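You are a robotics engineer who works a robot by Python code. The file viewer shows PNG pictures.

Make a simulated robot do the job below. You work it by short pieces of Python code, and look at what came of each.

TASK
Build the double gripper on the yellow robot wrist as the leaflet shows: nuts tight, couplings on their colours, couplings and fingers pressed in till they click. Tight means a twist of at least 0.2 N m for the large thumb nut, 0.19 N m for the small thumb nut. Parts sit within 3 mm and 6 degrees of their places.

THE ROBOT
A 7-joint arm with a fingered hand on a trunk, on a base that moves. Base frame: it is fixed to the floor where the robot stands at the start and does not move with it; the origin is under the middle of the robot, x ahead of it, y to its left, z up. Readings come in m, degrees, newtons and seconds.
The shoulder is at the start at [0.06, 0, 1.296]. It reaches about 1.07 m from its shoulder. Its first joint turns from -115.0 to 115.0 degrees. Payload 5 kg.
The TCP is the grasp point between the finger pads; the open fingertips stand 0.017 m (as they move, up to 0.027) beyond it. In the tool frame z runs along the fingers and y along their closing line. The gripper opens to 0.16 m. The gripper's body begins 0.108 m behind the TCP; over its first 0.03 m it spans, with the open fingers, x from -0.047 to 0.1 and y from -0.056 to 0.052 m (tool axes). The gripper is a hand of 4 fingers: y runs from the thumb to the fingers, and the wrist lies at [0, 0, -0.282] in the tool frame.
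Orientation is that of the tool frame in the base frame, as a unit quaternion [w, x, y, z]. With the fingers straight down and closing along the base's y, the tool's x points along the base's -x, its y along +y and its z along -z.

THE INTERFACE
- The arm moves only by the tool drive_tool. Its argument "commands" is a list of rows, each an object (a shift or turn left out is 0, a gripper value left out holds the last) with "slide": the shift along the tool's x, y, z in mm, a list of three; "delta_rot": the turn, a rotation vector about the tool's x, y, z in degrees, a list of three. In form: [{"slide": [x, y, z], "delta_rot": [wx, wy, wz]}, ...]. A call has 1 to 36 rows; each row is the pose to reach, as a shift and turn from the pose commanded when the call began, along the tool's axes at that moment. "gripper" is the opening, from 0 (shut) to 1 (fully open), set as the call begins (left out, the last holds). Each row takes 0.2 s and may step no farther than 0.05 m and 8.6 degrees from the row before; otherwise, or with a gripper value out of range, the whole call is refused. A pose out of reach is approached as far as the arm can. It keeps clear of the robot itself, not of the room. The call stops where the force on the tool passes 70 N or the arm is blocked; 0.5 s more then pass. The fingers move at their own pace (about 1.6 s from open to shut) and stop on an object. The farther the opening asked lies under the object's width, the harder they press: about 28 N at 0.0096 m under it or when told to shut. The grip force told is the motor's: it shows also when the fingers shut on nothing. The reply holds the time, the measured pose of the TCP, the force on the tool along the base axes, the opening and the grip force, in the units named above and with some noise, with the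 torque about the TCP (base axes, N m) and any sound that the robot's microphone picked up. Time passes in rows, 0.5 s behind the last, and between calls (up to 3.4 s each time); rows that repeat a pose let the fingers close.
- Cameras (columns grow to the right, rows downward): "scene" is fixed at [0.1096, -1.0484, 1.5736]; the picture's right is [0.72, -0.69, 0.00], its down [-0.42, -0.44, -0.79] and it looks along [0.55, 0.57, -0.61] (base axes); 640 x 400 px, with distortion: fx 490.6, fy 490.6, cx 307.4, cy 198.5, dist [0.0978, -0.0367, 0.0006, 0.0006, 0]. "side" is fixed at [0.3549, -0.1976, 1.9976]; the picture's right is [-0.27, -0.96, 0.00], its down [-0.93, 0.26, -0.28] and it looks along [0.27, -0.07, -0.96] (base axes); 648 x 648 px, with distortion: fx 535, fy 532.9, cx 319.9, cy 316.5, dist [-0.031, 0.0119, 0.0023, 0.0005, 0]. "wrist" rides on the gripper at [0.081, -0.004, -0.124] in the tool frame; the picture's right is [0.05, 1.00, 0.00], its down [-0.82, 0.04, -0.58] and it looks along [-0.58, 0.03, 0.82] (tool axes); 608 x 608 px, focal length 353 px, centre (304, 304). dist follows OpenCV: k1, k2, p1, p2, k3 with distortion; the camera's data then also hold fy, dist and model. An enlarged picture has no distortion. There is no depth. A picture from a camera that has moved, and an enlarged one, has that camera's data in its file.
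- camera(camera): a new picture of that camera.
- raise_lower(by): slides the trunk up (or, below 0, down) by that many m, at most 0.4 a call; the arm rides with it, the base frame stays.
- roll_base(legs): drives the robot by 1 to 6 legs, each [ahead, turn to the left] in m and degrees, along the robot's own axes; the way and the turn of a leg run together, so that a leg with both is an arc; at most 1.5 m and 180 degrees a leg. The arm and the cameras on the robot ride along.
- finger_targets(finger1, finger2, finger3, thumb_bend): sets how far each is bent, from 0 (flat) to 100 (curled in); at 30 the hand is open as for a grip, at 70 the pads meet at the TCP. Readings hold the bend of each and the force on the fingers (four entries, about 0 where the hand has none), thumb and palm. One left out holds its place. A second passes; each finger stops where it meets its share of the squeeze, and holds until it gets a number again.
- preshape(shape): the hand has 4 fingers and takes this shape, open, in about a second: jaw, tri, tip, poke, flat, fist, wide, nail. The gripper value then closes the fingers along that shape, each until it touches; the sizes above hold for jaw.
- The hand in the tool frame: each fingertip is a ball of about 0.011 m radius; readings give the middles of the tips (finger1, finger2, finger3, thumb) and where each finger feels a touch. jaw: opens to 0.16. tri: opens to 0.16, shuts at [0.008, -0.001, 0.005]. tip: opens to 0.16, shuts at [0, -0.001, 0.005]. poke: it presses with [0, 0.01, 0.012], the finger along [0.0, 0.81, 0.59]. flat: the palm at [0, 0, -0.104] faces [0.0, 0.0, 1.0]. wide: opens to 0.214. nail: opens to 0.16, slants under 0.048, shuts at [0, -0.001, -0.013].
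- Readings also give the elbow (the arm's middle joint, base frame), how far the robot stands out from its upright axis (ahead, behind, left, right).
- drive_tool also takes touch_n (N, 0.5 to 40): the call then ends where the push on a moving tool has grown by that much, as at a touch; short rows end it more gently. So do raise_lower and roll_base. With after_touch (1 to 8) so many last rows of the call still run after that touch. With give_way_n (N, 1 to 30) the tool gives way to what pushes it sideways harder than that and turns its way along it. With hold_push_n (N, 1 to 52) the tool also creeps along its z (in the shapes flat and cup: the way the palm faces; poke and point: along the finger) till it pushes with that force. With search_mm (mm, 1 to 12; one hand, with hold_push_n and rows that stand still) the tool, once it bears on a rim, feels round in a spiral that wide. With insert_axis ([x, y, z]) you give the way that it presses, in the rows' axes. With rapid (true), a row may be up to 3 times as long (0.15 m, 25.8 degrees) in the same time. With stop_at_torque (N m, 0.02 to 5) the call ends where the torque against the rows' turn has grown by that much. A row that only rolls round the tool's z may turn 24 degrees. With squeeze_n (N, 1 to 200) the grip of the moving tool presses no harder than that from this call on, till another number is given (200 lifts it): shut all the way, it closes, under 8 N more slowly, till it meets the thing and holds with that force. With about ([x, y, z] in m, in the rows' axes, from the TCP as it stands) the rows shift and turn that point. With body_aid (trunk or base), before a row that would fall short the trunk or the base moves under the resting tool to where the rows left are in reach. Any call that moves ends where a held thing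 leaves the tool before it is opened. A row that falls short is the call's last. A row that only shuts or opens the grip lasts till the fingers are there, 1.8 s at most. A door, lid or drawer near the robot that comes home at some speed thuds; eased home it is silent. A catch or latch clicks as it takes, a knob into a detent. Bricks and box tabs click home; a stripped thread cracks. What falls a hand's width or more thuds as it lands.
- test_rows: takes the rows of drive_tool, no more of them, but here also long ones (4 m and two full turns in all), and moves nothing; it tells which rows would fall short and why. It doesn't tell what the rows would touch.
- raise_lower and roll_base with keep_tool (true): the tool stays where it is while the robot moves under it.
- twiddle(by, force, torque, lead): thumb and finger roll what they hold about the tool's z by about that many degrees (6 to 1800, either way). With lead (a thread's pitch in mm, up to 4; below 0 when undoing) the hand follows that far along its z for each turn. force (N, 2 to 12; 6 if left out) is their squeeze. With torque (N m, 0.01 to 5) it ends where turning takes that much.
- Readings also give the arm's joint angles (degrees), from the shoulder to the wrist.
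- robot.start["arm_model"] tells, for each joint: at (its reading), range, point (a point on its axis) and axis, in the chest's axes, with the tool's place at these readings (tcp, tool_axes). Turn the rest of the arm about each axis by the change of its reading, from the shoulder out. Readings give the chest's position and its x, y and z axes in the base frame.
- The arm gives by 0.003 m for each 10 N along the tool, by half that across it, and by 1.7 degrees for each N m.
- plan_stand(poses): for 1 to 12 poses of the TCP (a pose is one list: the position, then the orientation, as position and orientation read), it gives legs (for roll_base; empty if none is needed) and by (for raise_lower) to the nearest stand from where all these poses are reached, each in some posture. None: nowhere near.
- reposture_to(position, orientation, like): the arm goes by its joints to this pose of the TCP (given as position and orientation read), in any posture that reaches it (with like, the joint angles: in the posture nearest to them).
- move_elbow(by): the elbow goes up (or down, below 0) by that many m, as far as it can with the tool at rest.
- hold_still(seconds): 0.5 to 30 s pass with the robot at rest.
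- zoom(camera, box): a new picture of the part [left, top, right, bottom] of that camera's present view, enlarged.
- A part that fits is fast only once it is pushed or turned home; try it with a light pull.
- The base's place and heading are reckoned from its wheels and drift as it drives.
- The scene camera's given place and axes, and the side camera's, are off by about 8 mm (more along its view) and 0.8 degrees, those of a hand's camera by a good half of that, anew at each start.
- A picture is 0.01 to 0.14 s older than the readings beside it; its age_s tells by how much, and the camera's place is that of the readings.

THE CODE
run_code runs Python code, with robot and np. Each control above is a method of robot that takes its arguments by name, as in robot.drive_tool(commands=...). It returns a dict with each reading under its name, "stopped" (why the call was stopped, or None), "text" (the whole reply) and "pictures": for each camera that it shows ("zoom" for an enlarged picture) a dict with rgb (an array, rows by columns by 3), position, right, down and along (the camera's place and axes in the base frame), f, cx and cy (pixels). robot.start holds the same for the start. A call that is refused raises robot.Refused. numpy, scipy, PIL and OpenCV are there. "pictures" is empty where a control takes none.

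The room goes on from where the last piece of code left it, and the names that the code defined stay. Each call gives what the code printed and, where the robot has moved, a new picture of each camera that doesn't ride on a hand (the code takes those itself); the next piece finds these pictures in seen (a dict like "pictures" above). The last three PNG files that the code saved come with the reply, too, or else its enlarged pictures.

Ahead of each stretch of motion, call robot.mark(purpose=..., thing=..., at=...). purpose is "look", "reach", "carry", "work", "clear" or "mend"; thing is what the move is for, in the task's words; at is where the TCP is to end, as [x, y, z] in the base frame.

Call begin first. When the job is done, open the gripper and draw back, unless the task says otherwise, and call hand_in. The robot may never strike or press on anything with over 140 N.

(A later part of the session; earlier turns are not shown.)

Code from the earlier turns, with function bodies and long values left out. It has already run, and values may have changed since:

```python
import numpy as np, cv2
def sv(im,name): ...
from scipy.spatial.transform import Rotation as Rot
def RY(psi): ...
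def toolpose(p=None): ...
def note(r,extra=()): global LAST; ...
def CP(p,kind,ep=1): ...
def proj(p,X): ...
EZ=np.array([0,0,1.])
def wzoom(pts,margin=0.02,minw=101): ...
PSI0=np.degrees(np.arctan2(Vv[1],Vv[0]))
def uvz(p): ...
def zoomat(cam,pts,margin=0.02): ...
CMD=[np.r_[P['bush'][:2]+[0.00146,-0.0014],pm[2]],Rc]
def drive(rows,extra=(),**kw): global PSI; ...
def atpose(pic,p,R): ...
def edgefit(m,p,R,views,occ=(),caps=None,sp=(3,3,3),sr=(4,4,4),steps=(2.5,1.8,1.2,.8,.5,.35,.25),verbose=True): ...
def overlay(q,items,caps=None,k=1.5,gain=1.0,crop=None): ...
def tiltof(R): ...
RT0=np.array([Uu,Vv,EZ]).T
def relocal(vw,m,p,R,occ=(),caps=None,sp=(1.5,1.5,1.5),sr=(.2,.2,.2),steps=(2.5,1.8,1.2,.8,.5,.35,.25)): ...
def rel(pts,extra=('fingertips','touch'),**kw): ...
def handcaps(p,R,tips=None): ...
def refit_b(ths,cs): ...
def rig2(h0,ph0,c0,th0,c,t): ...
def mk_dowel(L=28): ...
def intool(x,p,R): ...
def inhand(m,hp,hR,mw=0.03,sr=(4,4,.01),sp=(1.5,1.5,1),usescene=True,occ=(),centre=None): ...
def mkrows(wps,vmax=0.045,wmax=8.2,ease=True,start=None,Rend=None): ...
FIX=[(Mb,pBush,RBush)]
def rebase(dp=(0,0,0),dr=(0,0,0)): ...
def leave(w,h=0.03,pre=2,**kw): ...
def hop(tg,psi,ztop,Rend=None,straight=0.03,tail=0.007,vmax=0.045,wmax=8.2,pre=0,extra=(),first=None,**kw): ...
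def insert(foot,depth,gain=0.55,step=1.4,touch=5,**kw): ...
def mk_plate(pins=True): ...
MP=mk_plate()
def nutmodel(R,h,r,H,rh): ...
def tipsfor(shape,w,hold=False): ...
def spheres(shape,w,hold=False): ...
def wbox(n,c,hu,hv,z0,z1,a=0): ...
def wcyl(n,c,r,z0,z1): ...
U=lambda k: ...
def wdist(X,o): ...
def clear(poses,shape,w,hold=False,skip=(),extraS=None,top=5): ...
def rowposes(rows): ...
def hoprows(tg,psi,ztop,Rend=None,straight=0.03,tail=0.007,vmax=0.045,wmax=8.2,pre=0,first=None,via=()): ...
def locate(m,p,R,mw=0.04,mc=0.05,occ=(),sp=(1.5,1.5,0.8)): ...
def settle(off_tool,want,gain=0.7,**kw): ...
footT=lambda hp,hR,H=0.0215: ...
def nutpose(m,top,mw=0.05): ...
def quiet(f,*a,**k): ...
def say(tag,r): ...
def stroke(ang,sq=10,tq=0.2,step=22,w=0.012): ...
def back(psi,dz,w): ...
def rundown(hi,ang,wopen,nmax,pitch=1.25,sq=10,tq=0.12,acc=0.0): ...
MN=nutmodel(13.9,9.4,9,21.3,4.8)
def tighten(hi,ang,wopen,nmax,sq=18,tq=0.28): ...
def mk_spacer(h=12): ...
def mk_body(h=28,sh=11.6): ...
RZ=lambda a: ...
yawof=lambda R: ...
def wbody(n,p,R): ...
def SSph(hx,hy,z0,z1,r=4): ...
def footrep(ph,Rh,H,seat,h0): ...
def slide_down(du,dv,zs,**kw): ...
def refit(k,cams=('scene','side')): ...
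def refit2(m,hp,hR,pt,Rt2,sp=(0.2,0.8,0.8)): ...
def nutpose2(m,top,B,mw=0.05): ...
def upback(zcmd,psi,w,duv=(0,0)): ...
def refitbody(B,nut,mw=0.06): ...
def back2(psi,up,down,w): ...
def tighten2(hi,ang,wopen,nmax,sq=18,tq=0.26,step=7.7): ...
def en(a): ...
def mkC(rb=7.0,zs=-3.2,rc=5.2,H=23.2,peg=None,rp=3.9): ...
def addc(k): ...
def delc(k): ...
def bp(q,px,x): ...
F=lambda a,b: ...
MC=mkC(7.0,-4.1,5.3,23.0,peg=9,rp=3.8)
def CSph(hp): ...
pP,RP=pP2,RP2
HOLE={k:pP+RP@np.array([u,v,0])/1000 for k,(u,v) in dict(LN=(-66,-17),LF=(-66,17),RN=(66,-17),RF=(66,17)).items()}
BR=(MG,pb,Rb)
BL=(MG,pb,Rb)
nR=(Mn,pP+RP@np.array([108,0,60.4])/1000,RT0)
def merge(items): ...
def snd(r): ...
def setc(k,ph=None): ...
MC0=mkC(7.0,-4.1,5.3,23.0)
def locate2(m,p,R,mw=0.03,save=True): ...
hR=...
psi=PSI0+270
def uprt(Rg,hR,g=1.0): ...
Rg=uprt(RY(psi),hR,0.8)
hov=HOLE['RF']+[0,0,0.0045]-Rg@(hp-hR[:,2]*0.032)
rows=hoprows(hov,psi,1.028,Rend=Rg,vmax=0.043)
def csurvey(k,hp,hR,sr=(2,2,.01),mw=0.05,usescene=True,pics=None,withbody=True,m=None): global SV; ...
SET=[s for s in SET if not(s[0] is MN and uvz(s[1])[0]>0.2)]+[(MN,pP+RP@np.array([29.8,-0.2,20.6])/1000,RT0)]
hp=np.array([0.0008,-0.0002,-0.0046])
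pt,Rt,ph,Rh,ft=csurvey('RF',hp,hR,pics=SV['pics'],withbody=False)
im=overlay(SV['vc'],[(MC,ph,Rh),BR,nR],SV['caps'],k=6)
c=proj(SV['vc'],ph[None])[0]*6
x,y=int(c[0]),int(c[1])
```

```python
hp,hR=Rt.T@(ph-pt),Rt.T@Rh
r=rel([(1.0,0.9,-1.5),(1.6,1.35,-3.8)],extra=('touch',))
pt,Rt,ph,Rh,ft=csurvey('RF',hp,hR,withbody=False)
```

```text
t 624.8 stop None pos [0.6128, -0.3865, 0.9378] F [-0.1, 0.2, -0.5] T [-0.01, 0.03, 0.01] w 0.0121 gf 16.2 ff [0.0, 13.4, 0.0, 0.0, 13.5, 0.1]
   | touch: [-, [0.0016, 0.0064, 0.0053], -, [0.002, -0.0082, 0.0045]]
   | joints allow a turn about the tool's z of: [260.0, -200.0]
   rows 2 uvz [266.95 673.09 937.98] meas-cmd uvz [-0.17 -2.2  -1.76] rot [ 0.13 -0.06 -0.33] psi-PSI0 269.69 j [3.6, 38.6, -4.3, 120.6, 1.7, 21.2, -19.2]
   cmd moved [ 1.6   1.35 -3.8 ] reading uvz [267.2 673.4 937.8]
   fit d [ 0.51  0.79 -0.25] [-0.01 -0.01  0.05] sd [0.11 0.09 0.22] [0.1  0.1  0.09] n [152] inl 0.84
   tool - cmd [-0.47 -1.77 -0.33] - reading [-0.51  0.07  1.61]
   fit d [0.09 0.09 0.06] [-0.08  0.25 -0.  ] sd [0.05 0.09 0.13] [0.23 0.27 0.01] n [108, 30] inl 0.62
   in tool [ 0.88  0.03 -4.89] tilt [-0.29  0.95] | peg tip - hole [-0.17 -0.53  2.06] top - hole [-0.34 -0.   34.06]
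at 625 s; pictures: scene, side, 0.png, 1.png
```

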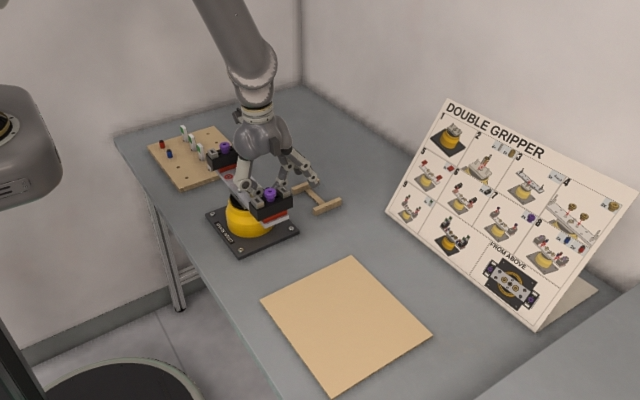

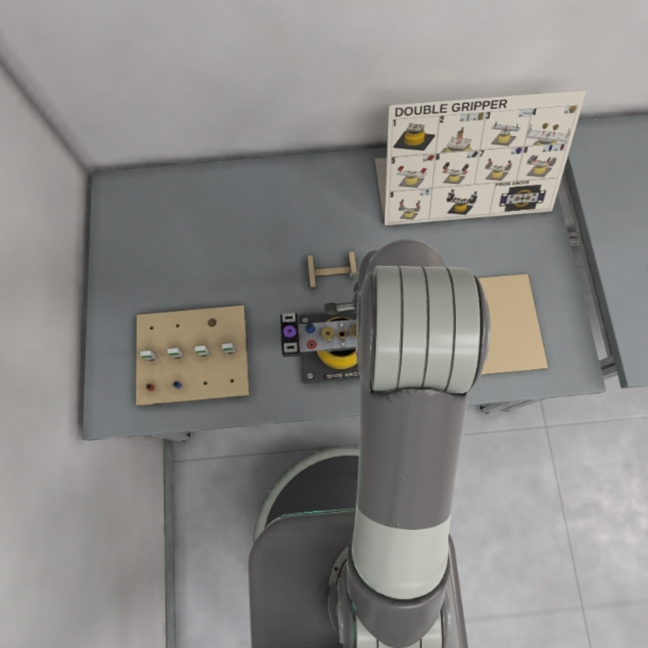

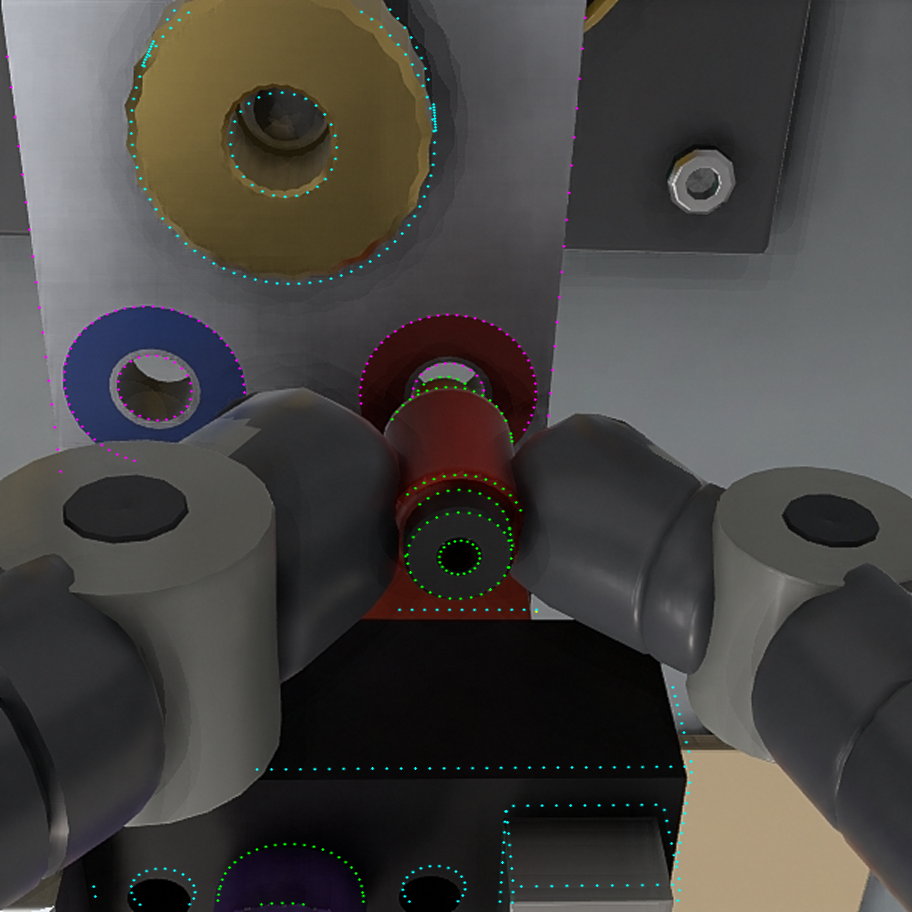

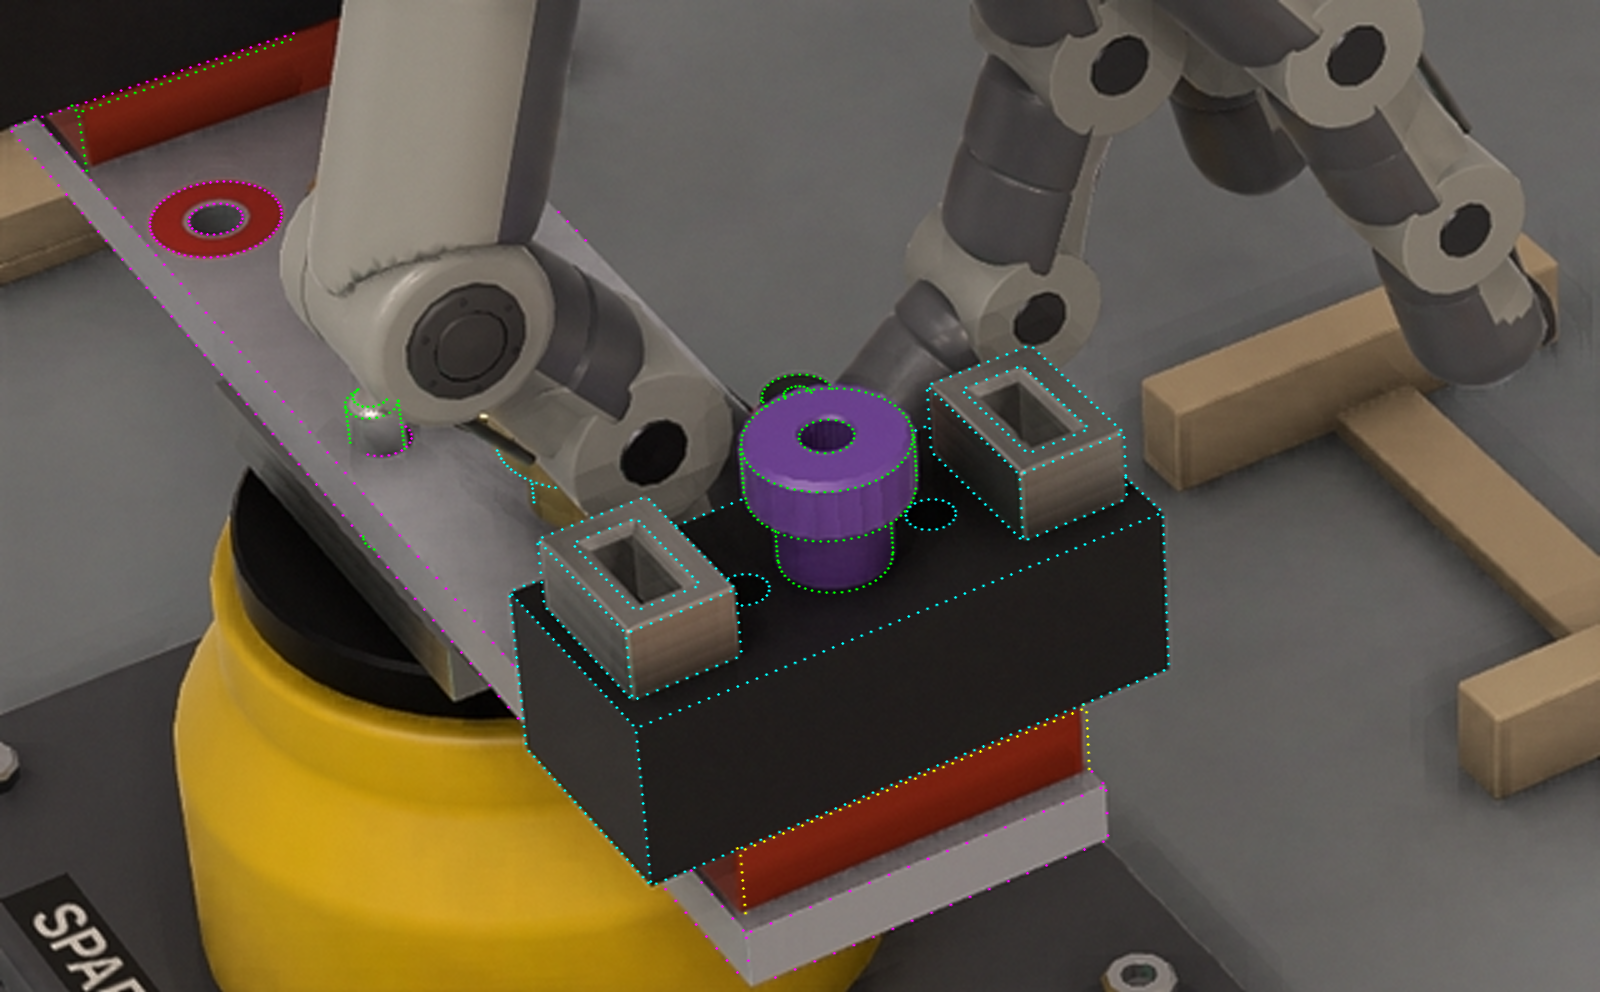

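```python
hp,hR=Rt.T@(ph-pt),Rt.T@Rh
r=rel([(0,0.15,-z) for z in np.arange(1.2,11,1.2)],touch_n=3,extra=('touch',));print(snd(r))
pt,Rt,ph,Rh,ft=csurvey('RF',hp,hR,withbody=False,usescene=False)
```

```text
t 626.5 stop stopped in row 6: the force on the tool changed by as much as was asked; the commanded pose now lies on the row's line, as far along as the tool got pos [0.6139, -0.3859, 0.9331] F [0.1, 0.5, 1.2] T [0.01, 0.02, 0.03] w 0.0121 gf 15.9 ff [0.0, 13.7, 0.0, 0.0, 13.7, 0.0]
   | touch: [-, [0.0005, 0.0055, 0.005], -, [0.0018, -0.0077, 0.0034]]
   | joints allow a turn about the tool's z of: [260.0, -210.0]
   | stopped in row 6: the force on the tool changed by as much as was asked; the commanded pose now lies on the row's line, as far along as the tool got
   rows 9 uvz [266.03 675.91 934.3 ] meas-cmd uvz [-1.09  0.47  0.01] rot [ 0.08 -0.08 -0.35] psi-PSI0 269.67 j [3.6, 39.2, -4.2, 120.3, 1.8, 20.8, -19.1]
   cmd moved [-0.    0.15 -5.45] reading uvz [266.4 674.4 933.1]
[]
   fit d [ 0.46  0.61 -0.9 ] [-0.01 -0.   -0.01] sd [0.11 0.09 0.23] [0.1  0.1  0.09] n [133] inl 0.84
   tool - cmd [-0.84 -1.11  0.7 ] - reading [-0.09 -0.09  1.89]
   fit d [-0.04  0.14  0.02] [-0.47 -0.23  0.  ] sd [0.06 0.19 0.28] [0.32 0.29 0.01] n [102] inl 0.51
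   in tool [ 1.02 -0.   -4.91] tilt [-0.8  0.8] | peg tip - hole [-0.4   0.33 -2.34] top - hole [-0.84  0.78 29.65]
at 626 s; pictures: scene, side, 0.png, 1.png
```

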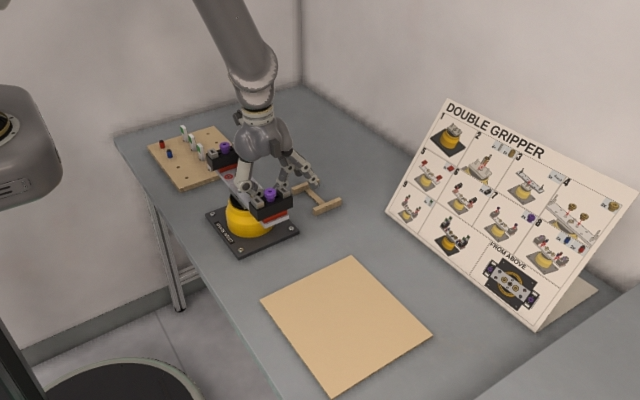

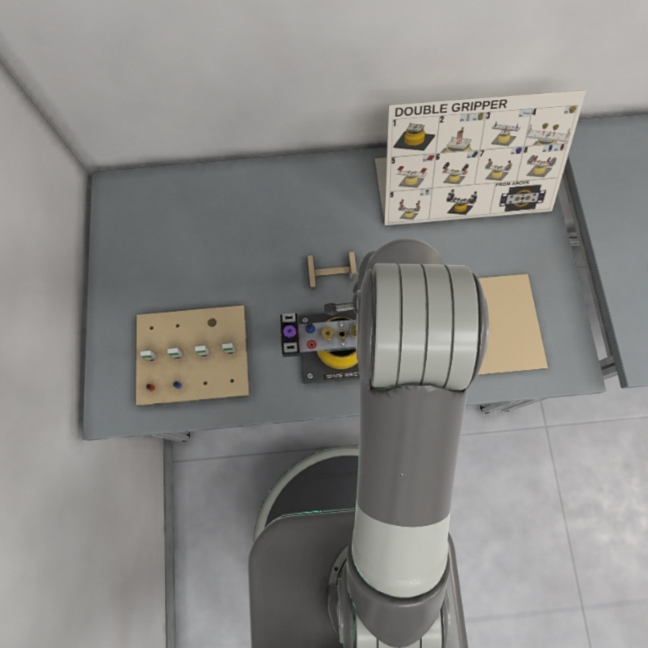

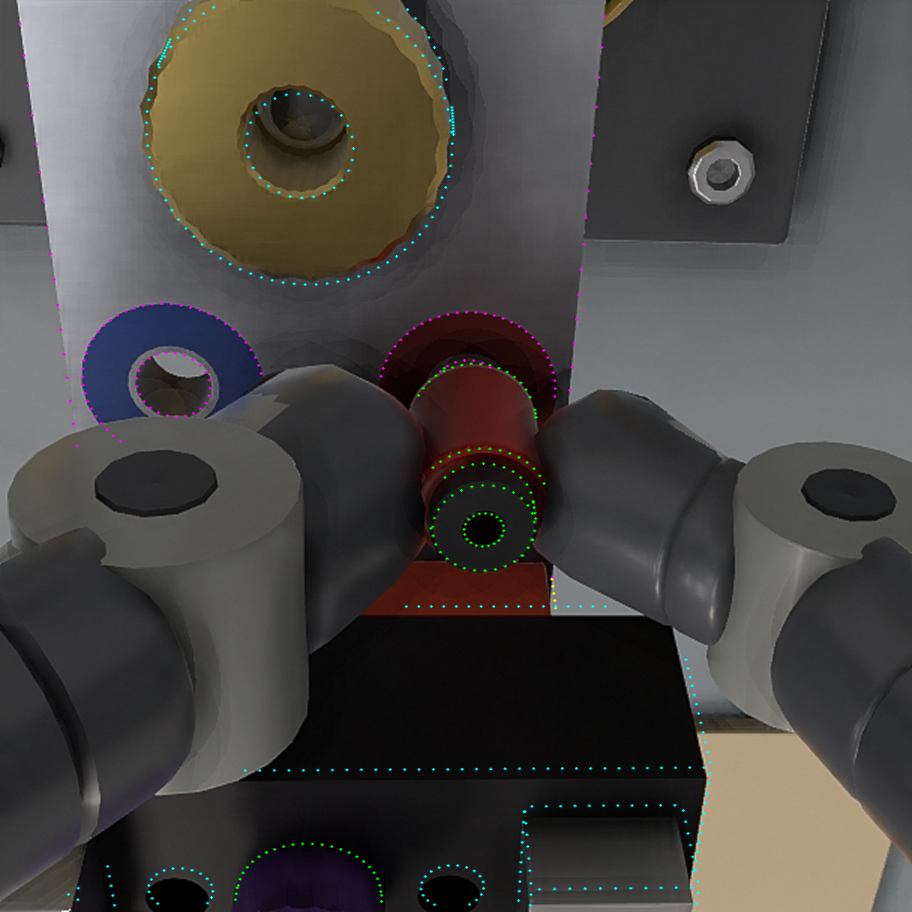

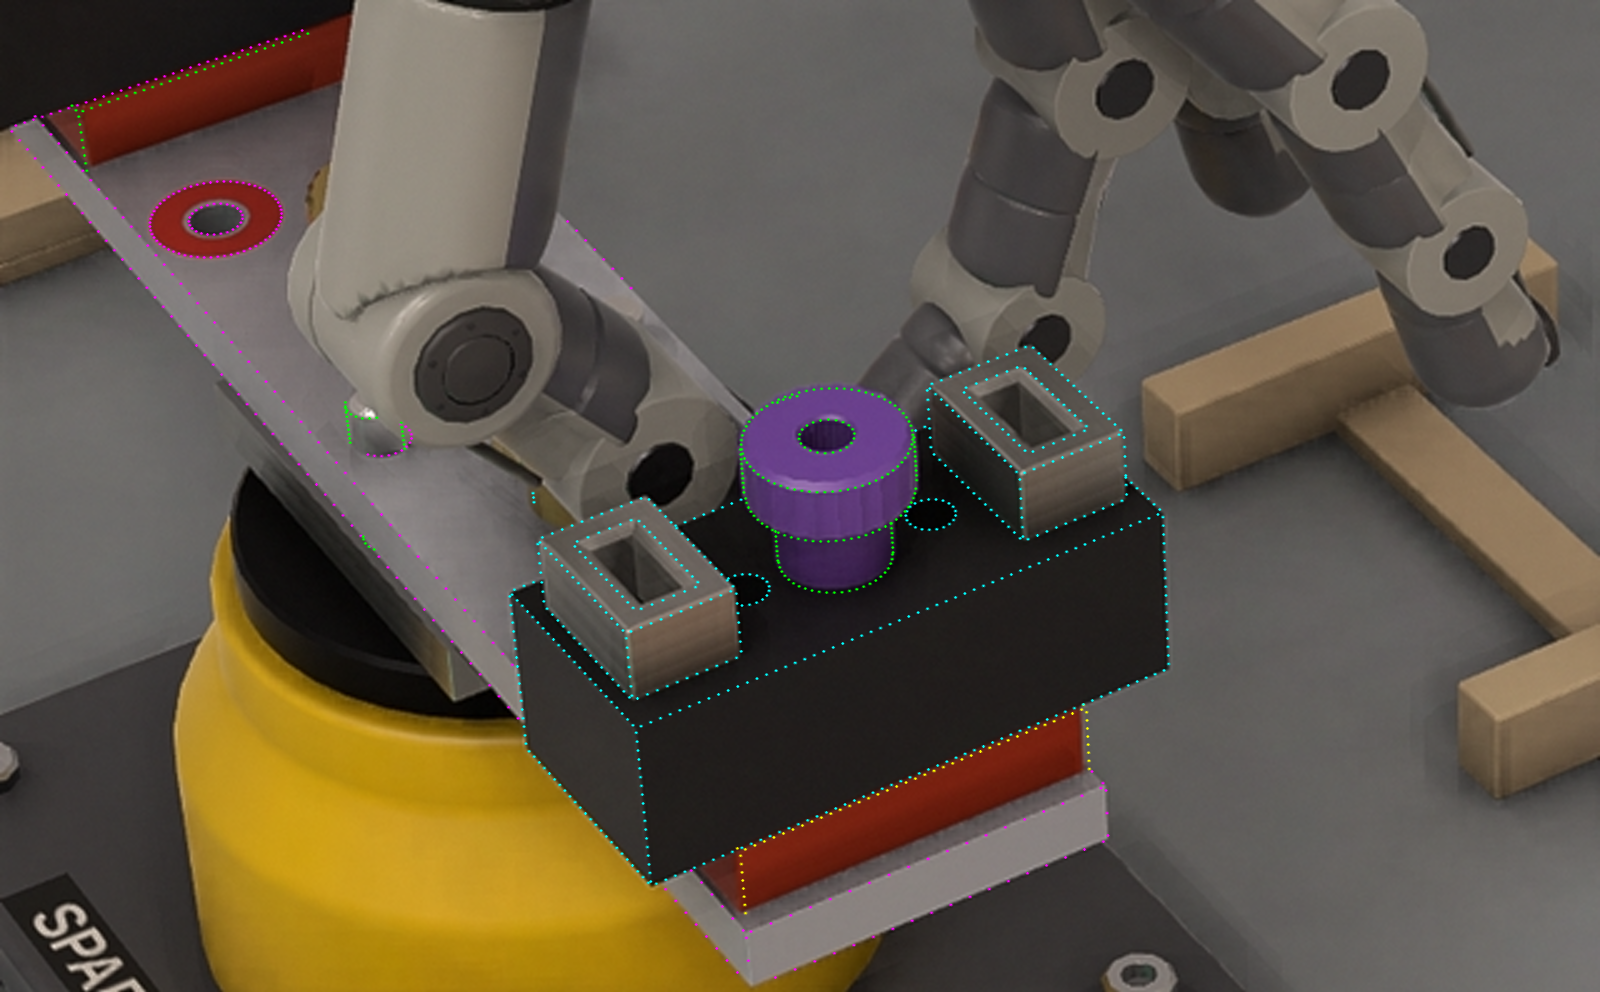

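```python
hp,hR=Rt.T@(ph-pt),Rt.T@Rh
robot.mark(purpose='work',thing='red coupling',at=[float(x) for x in CMD[0]-[0,0,0.0066]])
r=rel([(0.3,-0.5,-0.2)]+[(0.3,-0.5,-z) for z in np.arange(1.1,9.95,1.1)],touch_n=13,squeeze_n=24,extra=('touch','fingertips'));print(snd(r))
pt,Rt,ph,Rh,ft=csurvey('RF',hp,hR,withbody=False,usescene=False)
```

```text
t 629.3 stop stopped in row 10: the force on the tool changed by as much as was asked; the commanded pose now lies on the row's line, as far along as the tool got pos [0.6136, -0.3855, 0.9296] F [0.7, -0.1, 1.6] T [-0.03, 0.0, -0.02] w 0.0117 gf 24.0 ff [0.0, 21.9, 0.0, 0.0, 22.2, 0.1]
   | fingertips: [[0.0304, 0.0939, 0.0054], [0.0003, 0.0143, 0.006], [-0.0302, 0.0932, 0.0053], [-0.0001, -0.0168, 0.0028]]
   | touch: [-, [0.0015, 0.0069, 0.0047], -, [0.0011, -0.007, 0.0044]]
   | joints allow a turn about the tool's z of: [260.0, -210.0]
   | stopped in row 10: the force on the tool changed by as much as was asked; the commanded pose now lies on the row's line, as far along as the tool got
   rows 10 uvz [266.68 673.53 929.1 ] meas-cmd uvz [-0.73 -1.41  0.01] rot [ 0.07 -0.09 -0.39] psi-PSI0 269.64 j [3.7, 40.0, -4.1, 120.2, 2.0, 20.1, -18.9]
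   cmd moved [ 0.3  -0.5  -5.19] reading uvz [266.  674.1 929.6]
[]
   fit d [ 0.5   0.4  -0.15] [-0.   -0.   -0.02] sd [0.12 0.1  0.23] [0.1  0.1  0.09] n [109] inl 0.86
   tool - cmd [-1.2  -0.82  0.8 ] - reading [0.19 0.07 0.3 ]
   fit d [0.38 0.36 0.05] [-1.3   0.28 -0.  ] sd [0.06 0.19 0.28] [0.33 0.31 0.01] n [101] inl 0.57
   in tool [ 1.37  0.39 -4.94] tilt [-2.09  1.15] | peg tip - hole [-0.09  0.33 -7.37] top - hole [-1.25  0.97 24.6 ]
at 629 s; pictures: scene, side, 0.png, 1.png
```

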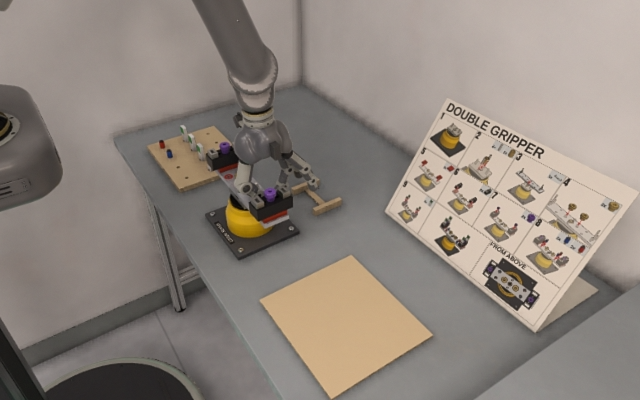

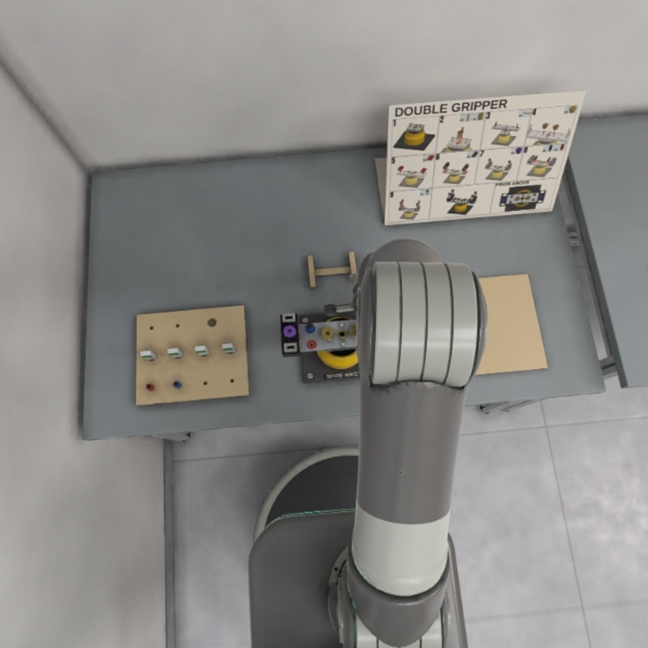

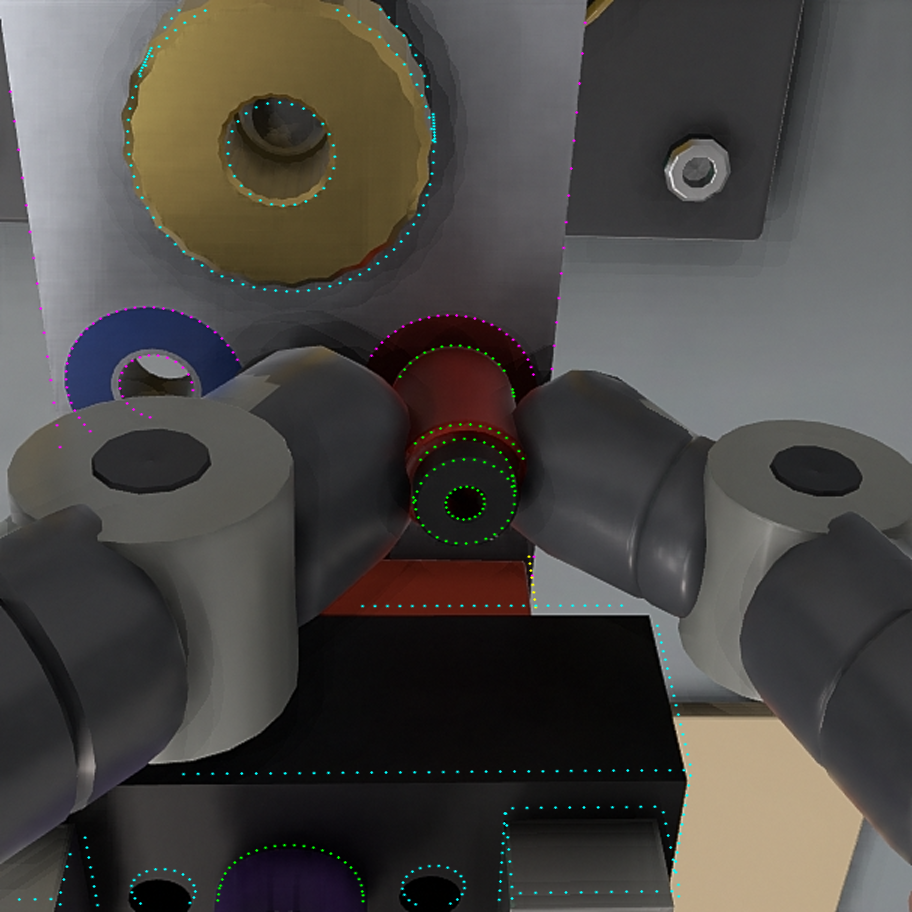

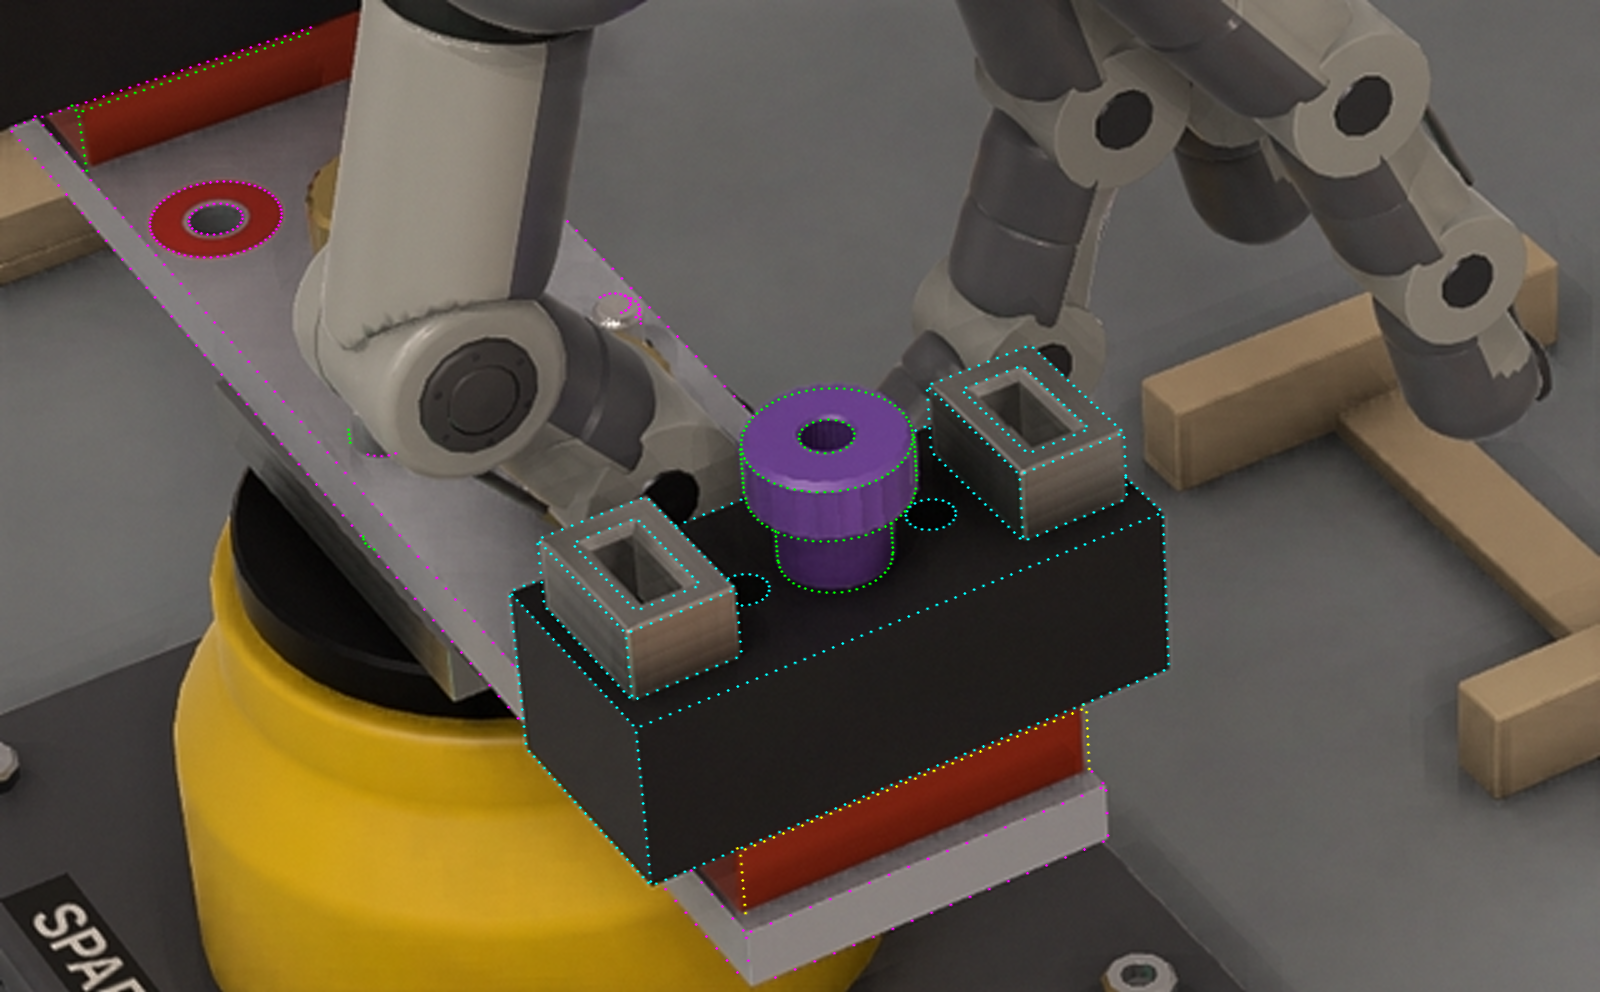

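```python
hp,hR=Rt.T@(ph-pt),Rt.T@Rh
r=rel([(0.9,-0.5,-0.3)]+[(0.9,-0.5,-z) for z in np.arange(1.2,9.7,1.2)],touch_n=19,extra=('touch','fingertips'));print(snd(r))
pt,Rt,ph,Rh,ft=csurvey('RF',hp,hR,withbody=False,usescene=False)
```

```text
t 631.8 stop stopped in row 9: the force on the tool changed by as much as was asked; the commanded pose now lies on the row's line, as far along as the tool got pos [0.6141, -0.3874, 0.9279] F [1.5, 0.1, 2.8] T [0.0, 0.01, 0.01] w 0.0125 gf 23.9 ff [0.0, 22.1, 0.0, 0.0, 22.6, 0.1]
   | fingertips: [[0.0304, 0.0939, 0.0054], [-0.0001, 0.0142, 0.0047], [-0.0302, 0.0932, 0.0053], [-0.0001, -0.0168, 0.0028]]
   | touch: [-, [0.0012, 0.0068, 0.0047], -, [0.0018, -0.0081, 0.0029]]
   | joints allow a turn about the tool's z of: [260.0, -210.0]
   | stopped in row 9: the force on the tool changed by as much as was asked; the commanded pose now lies on the row's line, as far along as the tool got
   rows 9 uvz [267.4  674.16 928.66] meas-cmd uvz [-0.41 -0.56 -0.31] rot [ 0.01 -0.06 -0.38] psi-PSI0 269.64 j [3.9, 40.0, -4.0, 120.2, 2.0, 20.1, -19.0]
   cmd moved [ 0.4  -0.22 -0.13] reading uvz [267.8 674.9 927.9]
[]
   fit d [ 0.99  0.62 -0.62] [-0.01  0.    0.01] sd [0.12 0.09 0.23] [0.1  0.1  0.09] n [112] inl 0.83
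   tool - cmd [-1.   -0.54  0.49] - reading [-0.99 -0.71  1.56]
   fit d [ 0.01 -0.23  0.06] [ 1.24  0.15 -0.  ] sd [0.06 0.18 0.28] [0.33 0.28 0.01] n [102] inl 0.52
   in tool [ 1.14  0.4  -5.01] tilt [-0.82  1.3 ] | peg tip - hole [ 0.03  0.31 -7.76] top - hole [-0.43  1.04 24.23]
at 632 s; pictures: scene, side, 0.png, 1.png
```

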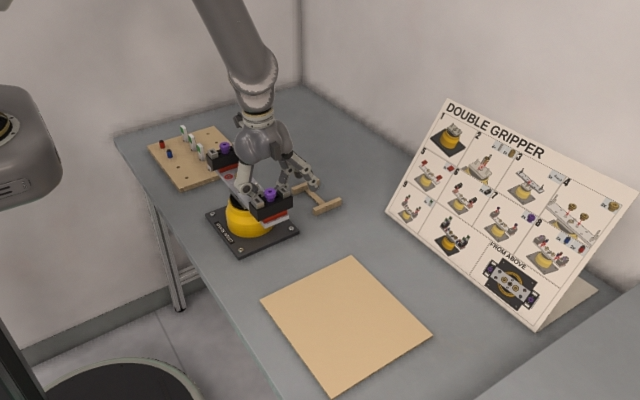

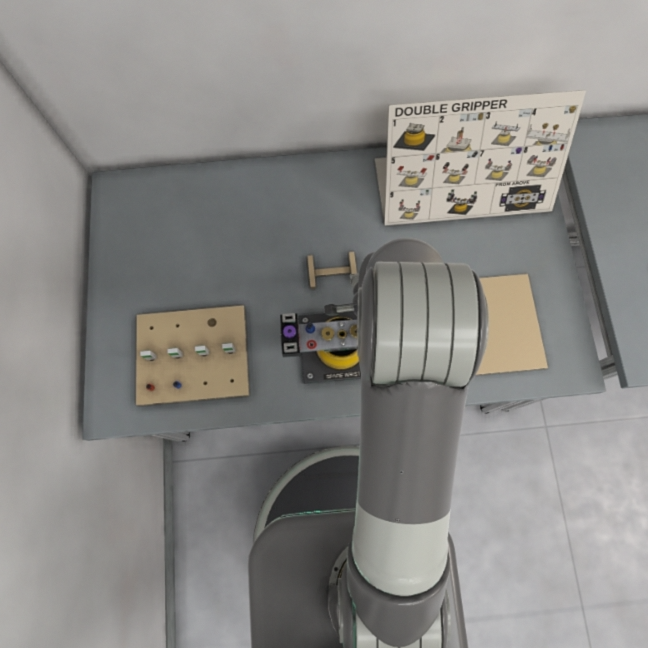

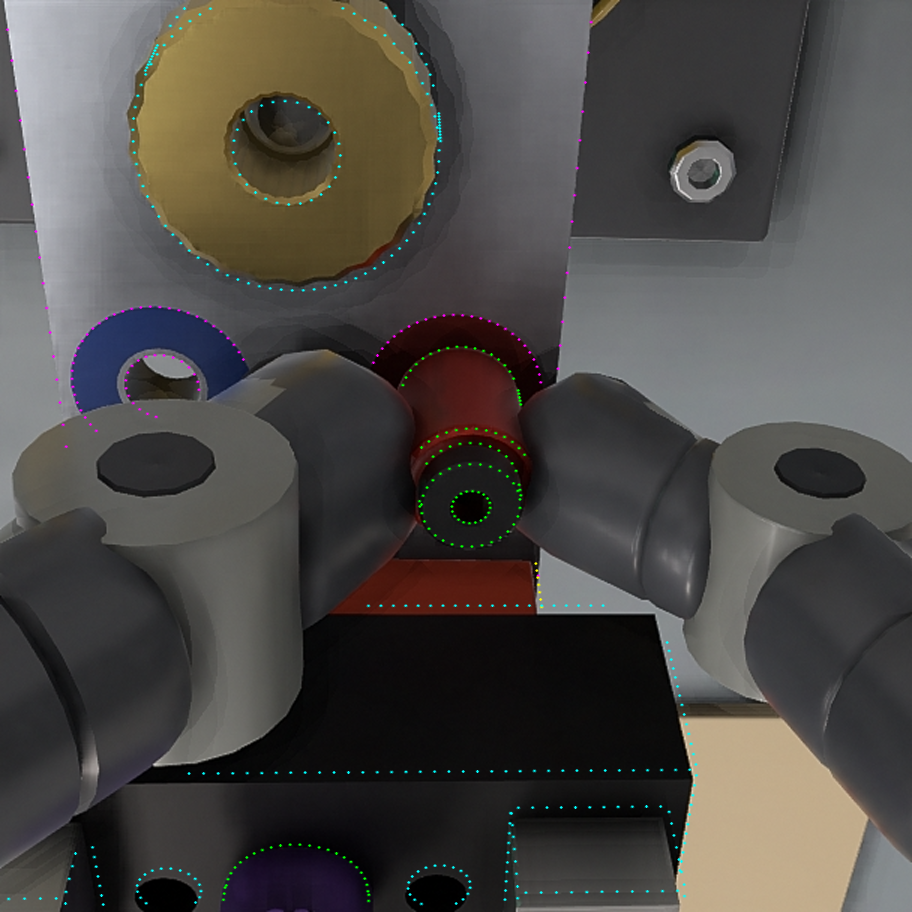

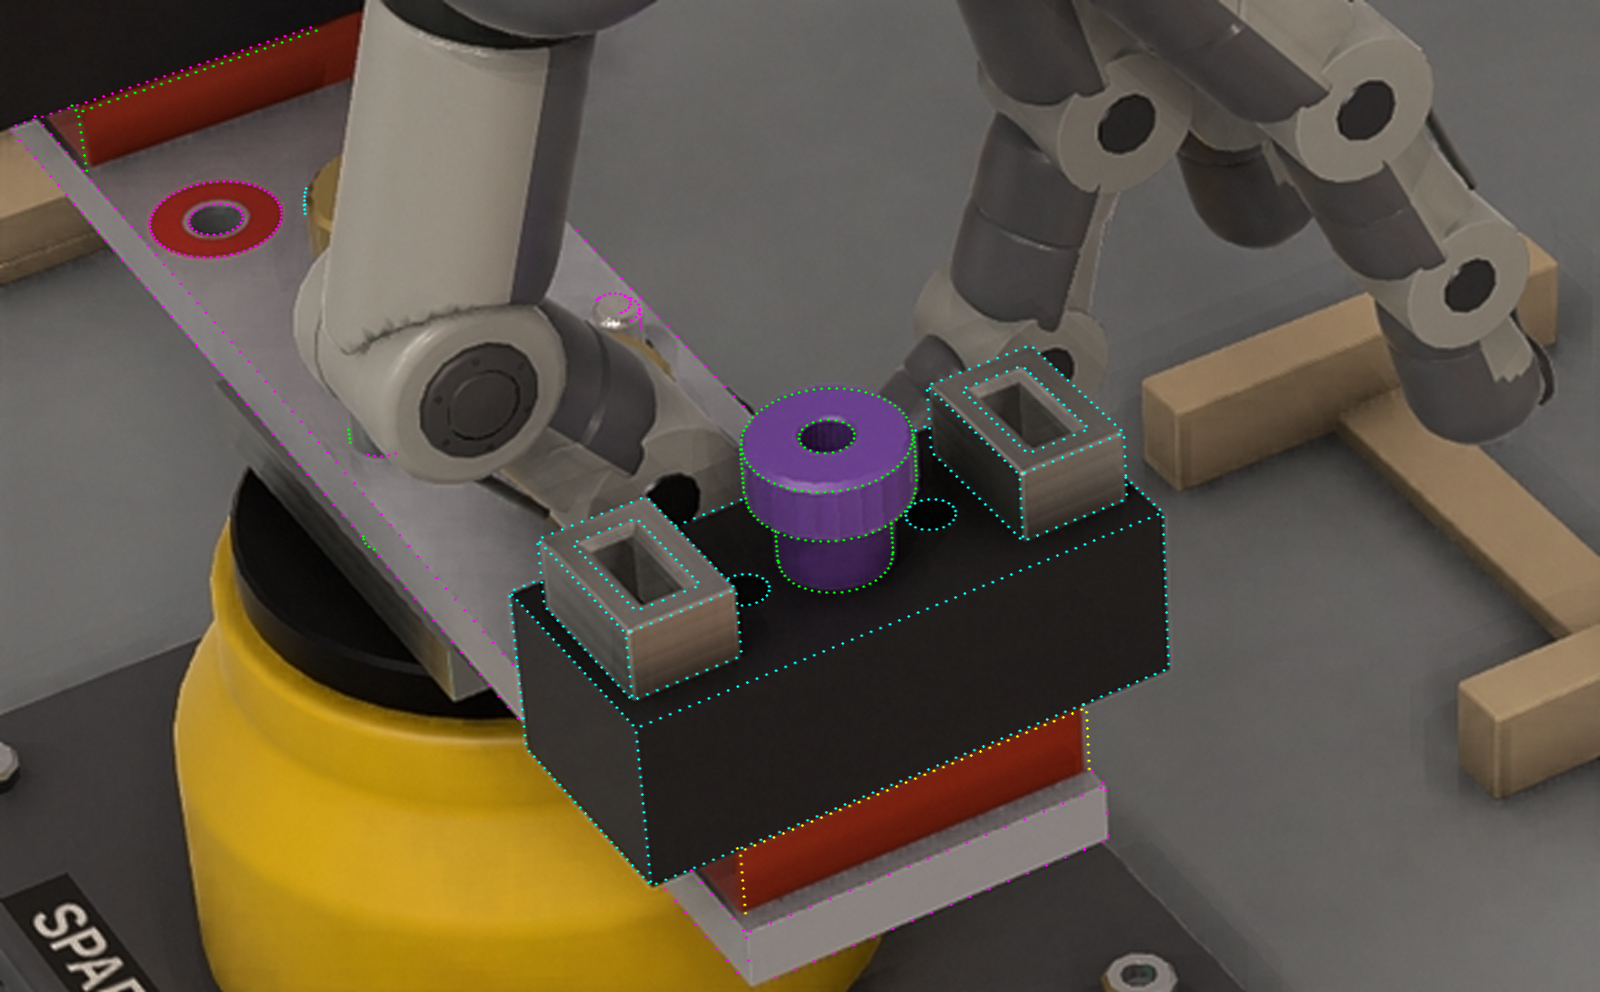

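```python
robot.mark(purpose='mend',thing='red coupling',at=[float(x) for x in CMD[0]+[0,0,0.002]])
Rn=RY(PSI0+270);rv=np.degrees(Rot.from_matrix(CMD[1].T@Rn).as_rotvec())
want=np.array([-0.6,-1.0,-2.6])/1000
d=(ph-Rn@want)-pt;print((uvz(d)*1000).round(2),rv.round(2))
d=CMD[1].T@(d*[0.85,0.85,1.0])*1000
r=drive([dict(slide=[0,0,0]),dict(slide=(d*0.6).round(2).tolist(),delta_rot=(rv*0.6).round(2).tolist()),dict(slide=d.round(2).tolist(),delta_rot=rv.round(2).tolist())],('fingertips','touch'),gripper=0.020/0.16);print(snd(r))
hp0=Rn.T@(ph-CMD[0])
pt,Rt,ph2,Rh2,ft=csurvey('RF',want,Rn.T@RT0,withbody=False,usescene=False,m=MC0)
```

```text
[-1.82  1.19  2.4 ] [2.51 0.82 0.  ]
t 633.2 stop None pos [0.6146, -0.3841, 0.9294] F [-0.6, -0.2, 0.6] T [0.03, -0.02, -0.02] w 0.0201 gf 0.0 ff [0.1, 0.0, 0.0, 0.1, 0.1, 0.1]
   | fingertips: [[0.0299, 0.1013, 0.0016], [0.0, 0.0179, 0.0058], [-0.0303, 0.1007, 0.0022], [-0.0007, -0.0202, 0.0026]]
   | joints allow a turn about the tool's z of: [260.0, -200.0]
   rows 3 uvz [264.94 675.29 930.9 ] meas-cmd uvz [-1.33 -0.43 -0.46] rot [-0.09 -0.29 -0.36] psi-PSI0 269.64 j [3.9, 40.7, -4.1, 117.9, 0.7, 24.9, -20.1]
[]
   fit d [0.61 0.87 0.17] [-0.01 -0.01  0.04] sd [0.11 0.09 0.22] [0.1  0.1  0.08] n [107] inl 0.9
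   tool - cmd [-1.5  -1.4  -0.76] - reading [ 0.3  -0.45  1.21]
   fit d [0.98 1.05 0.22] [-1.25  0.21 -0.  ] sd [0.18 0.05 0.27] [0.23 0.33 0.01] n [144] inl 0.59
   in tool [-1.58  0.05 -2.82] tilt [-0.07  1.32] | peg tip - hole [ 0.35  0.3  -8.78] top - hole [ 0.31  1.04 23.21]
at 633 s; pictures: scene, side, 0.png, 1.png
```

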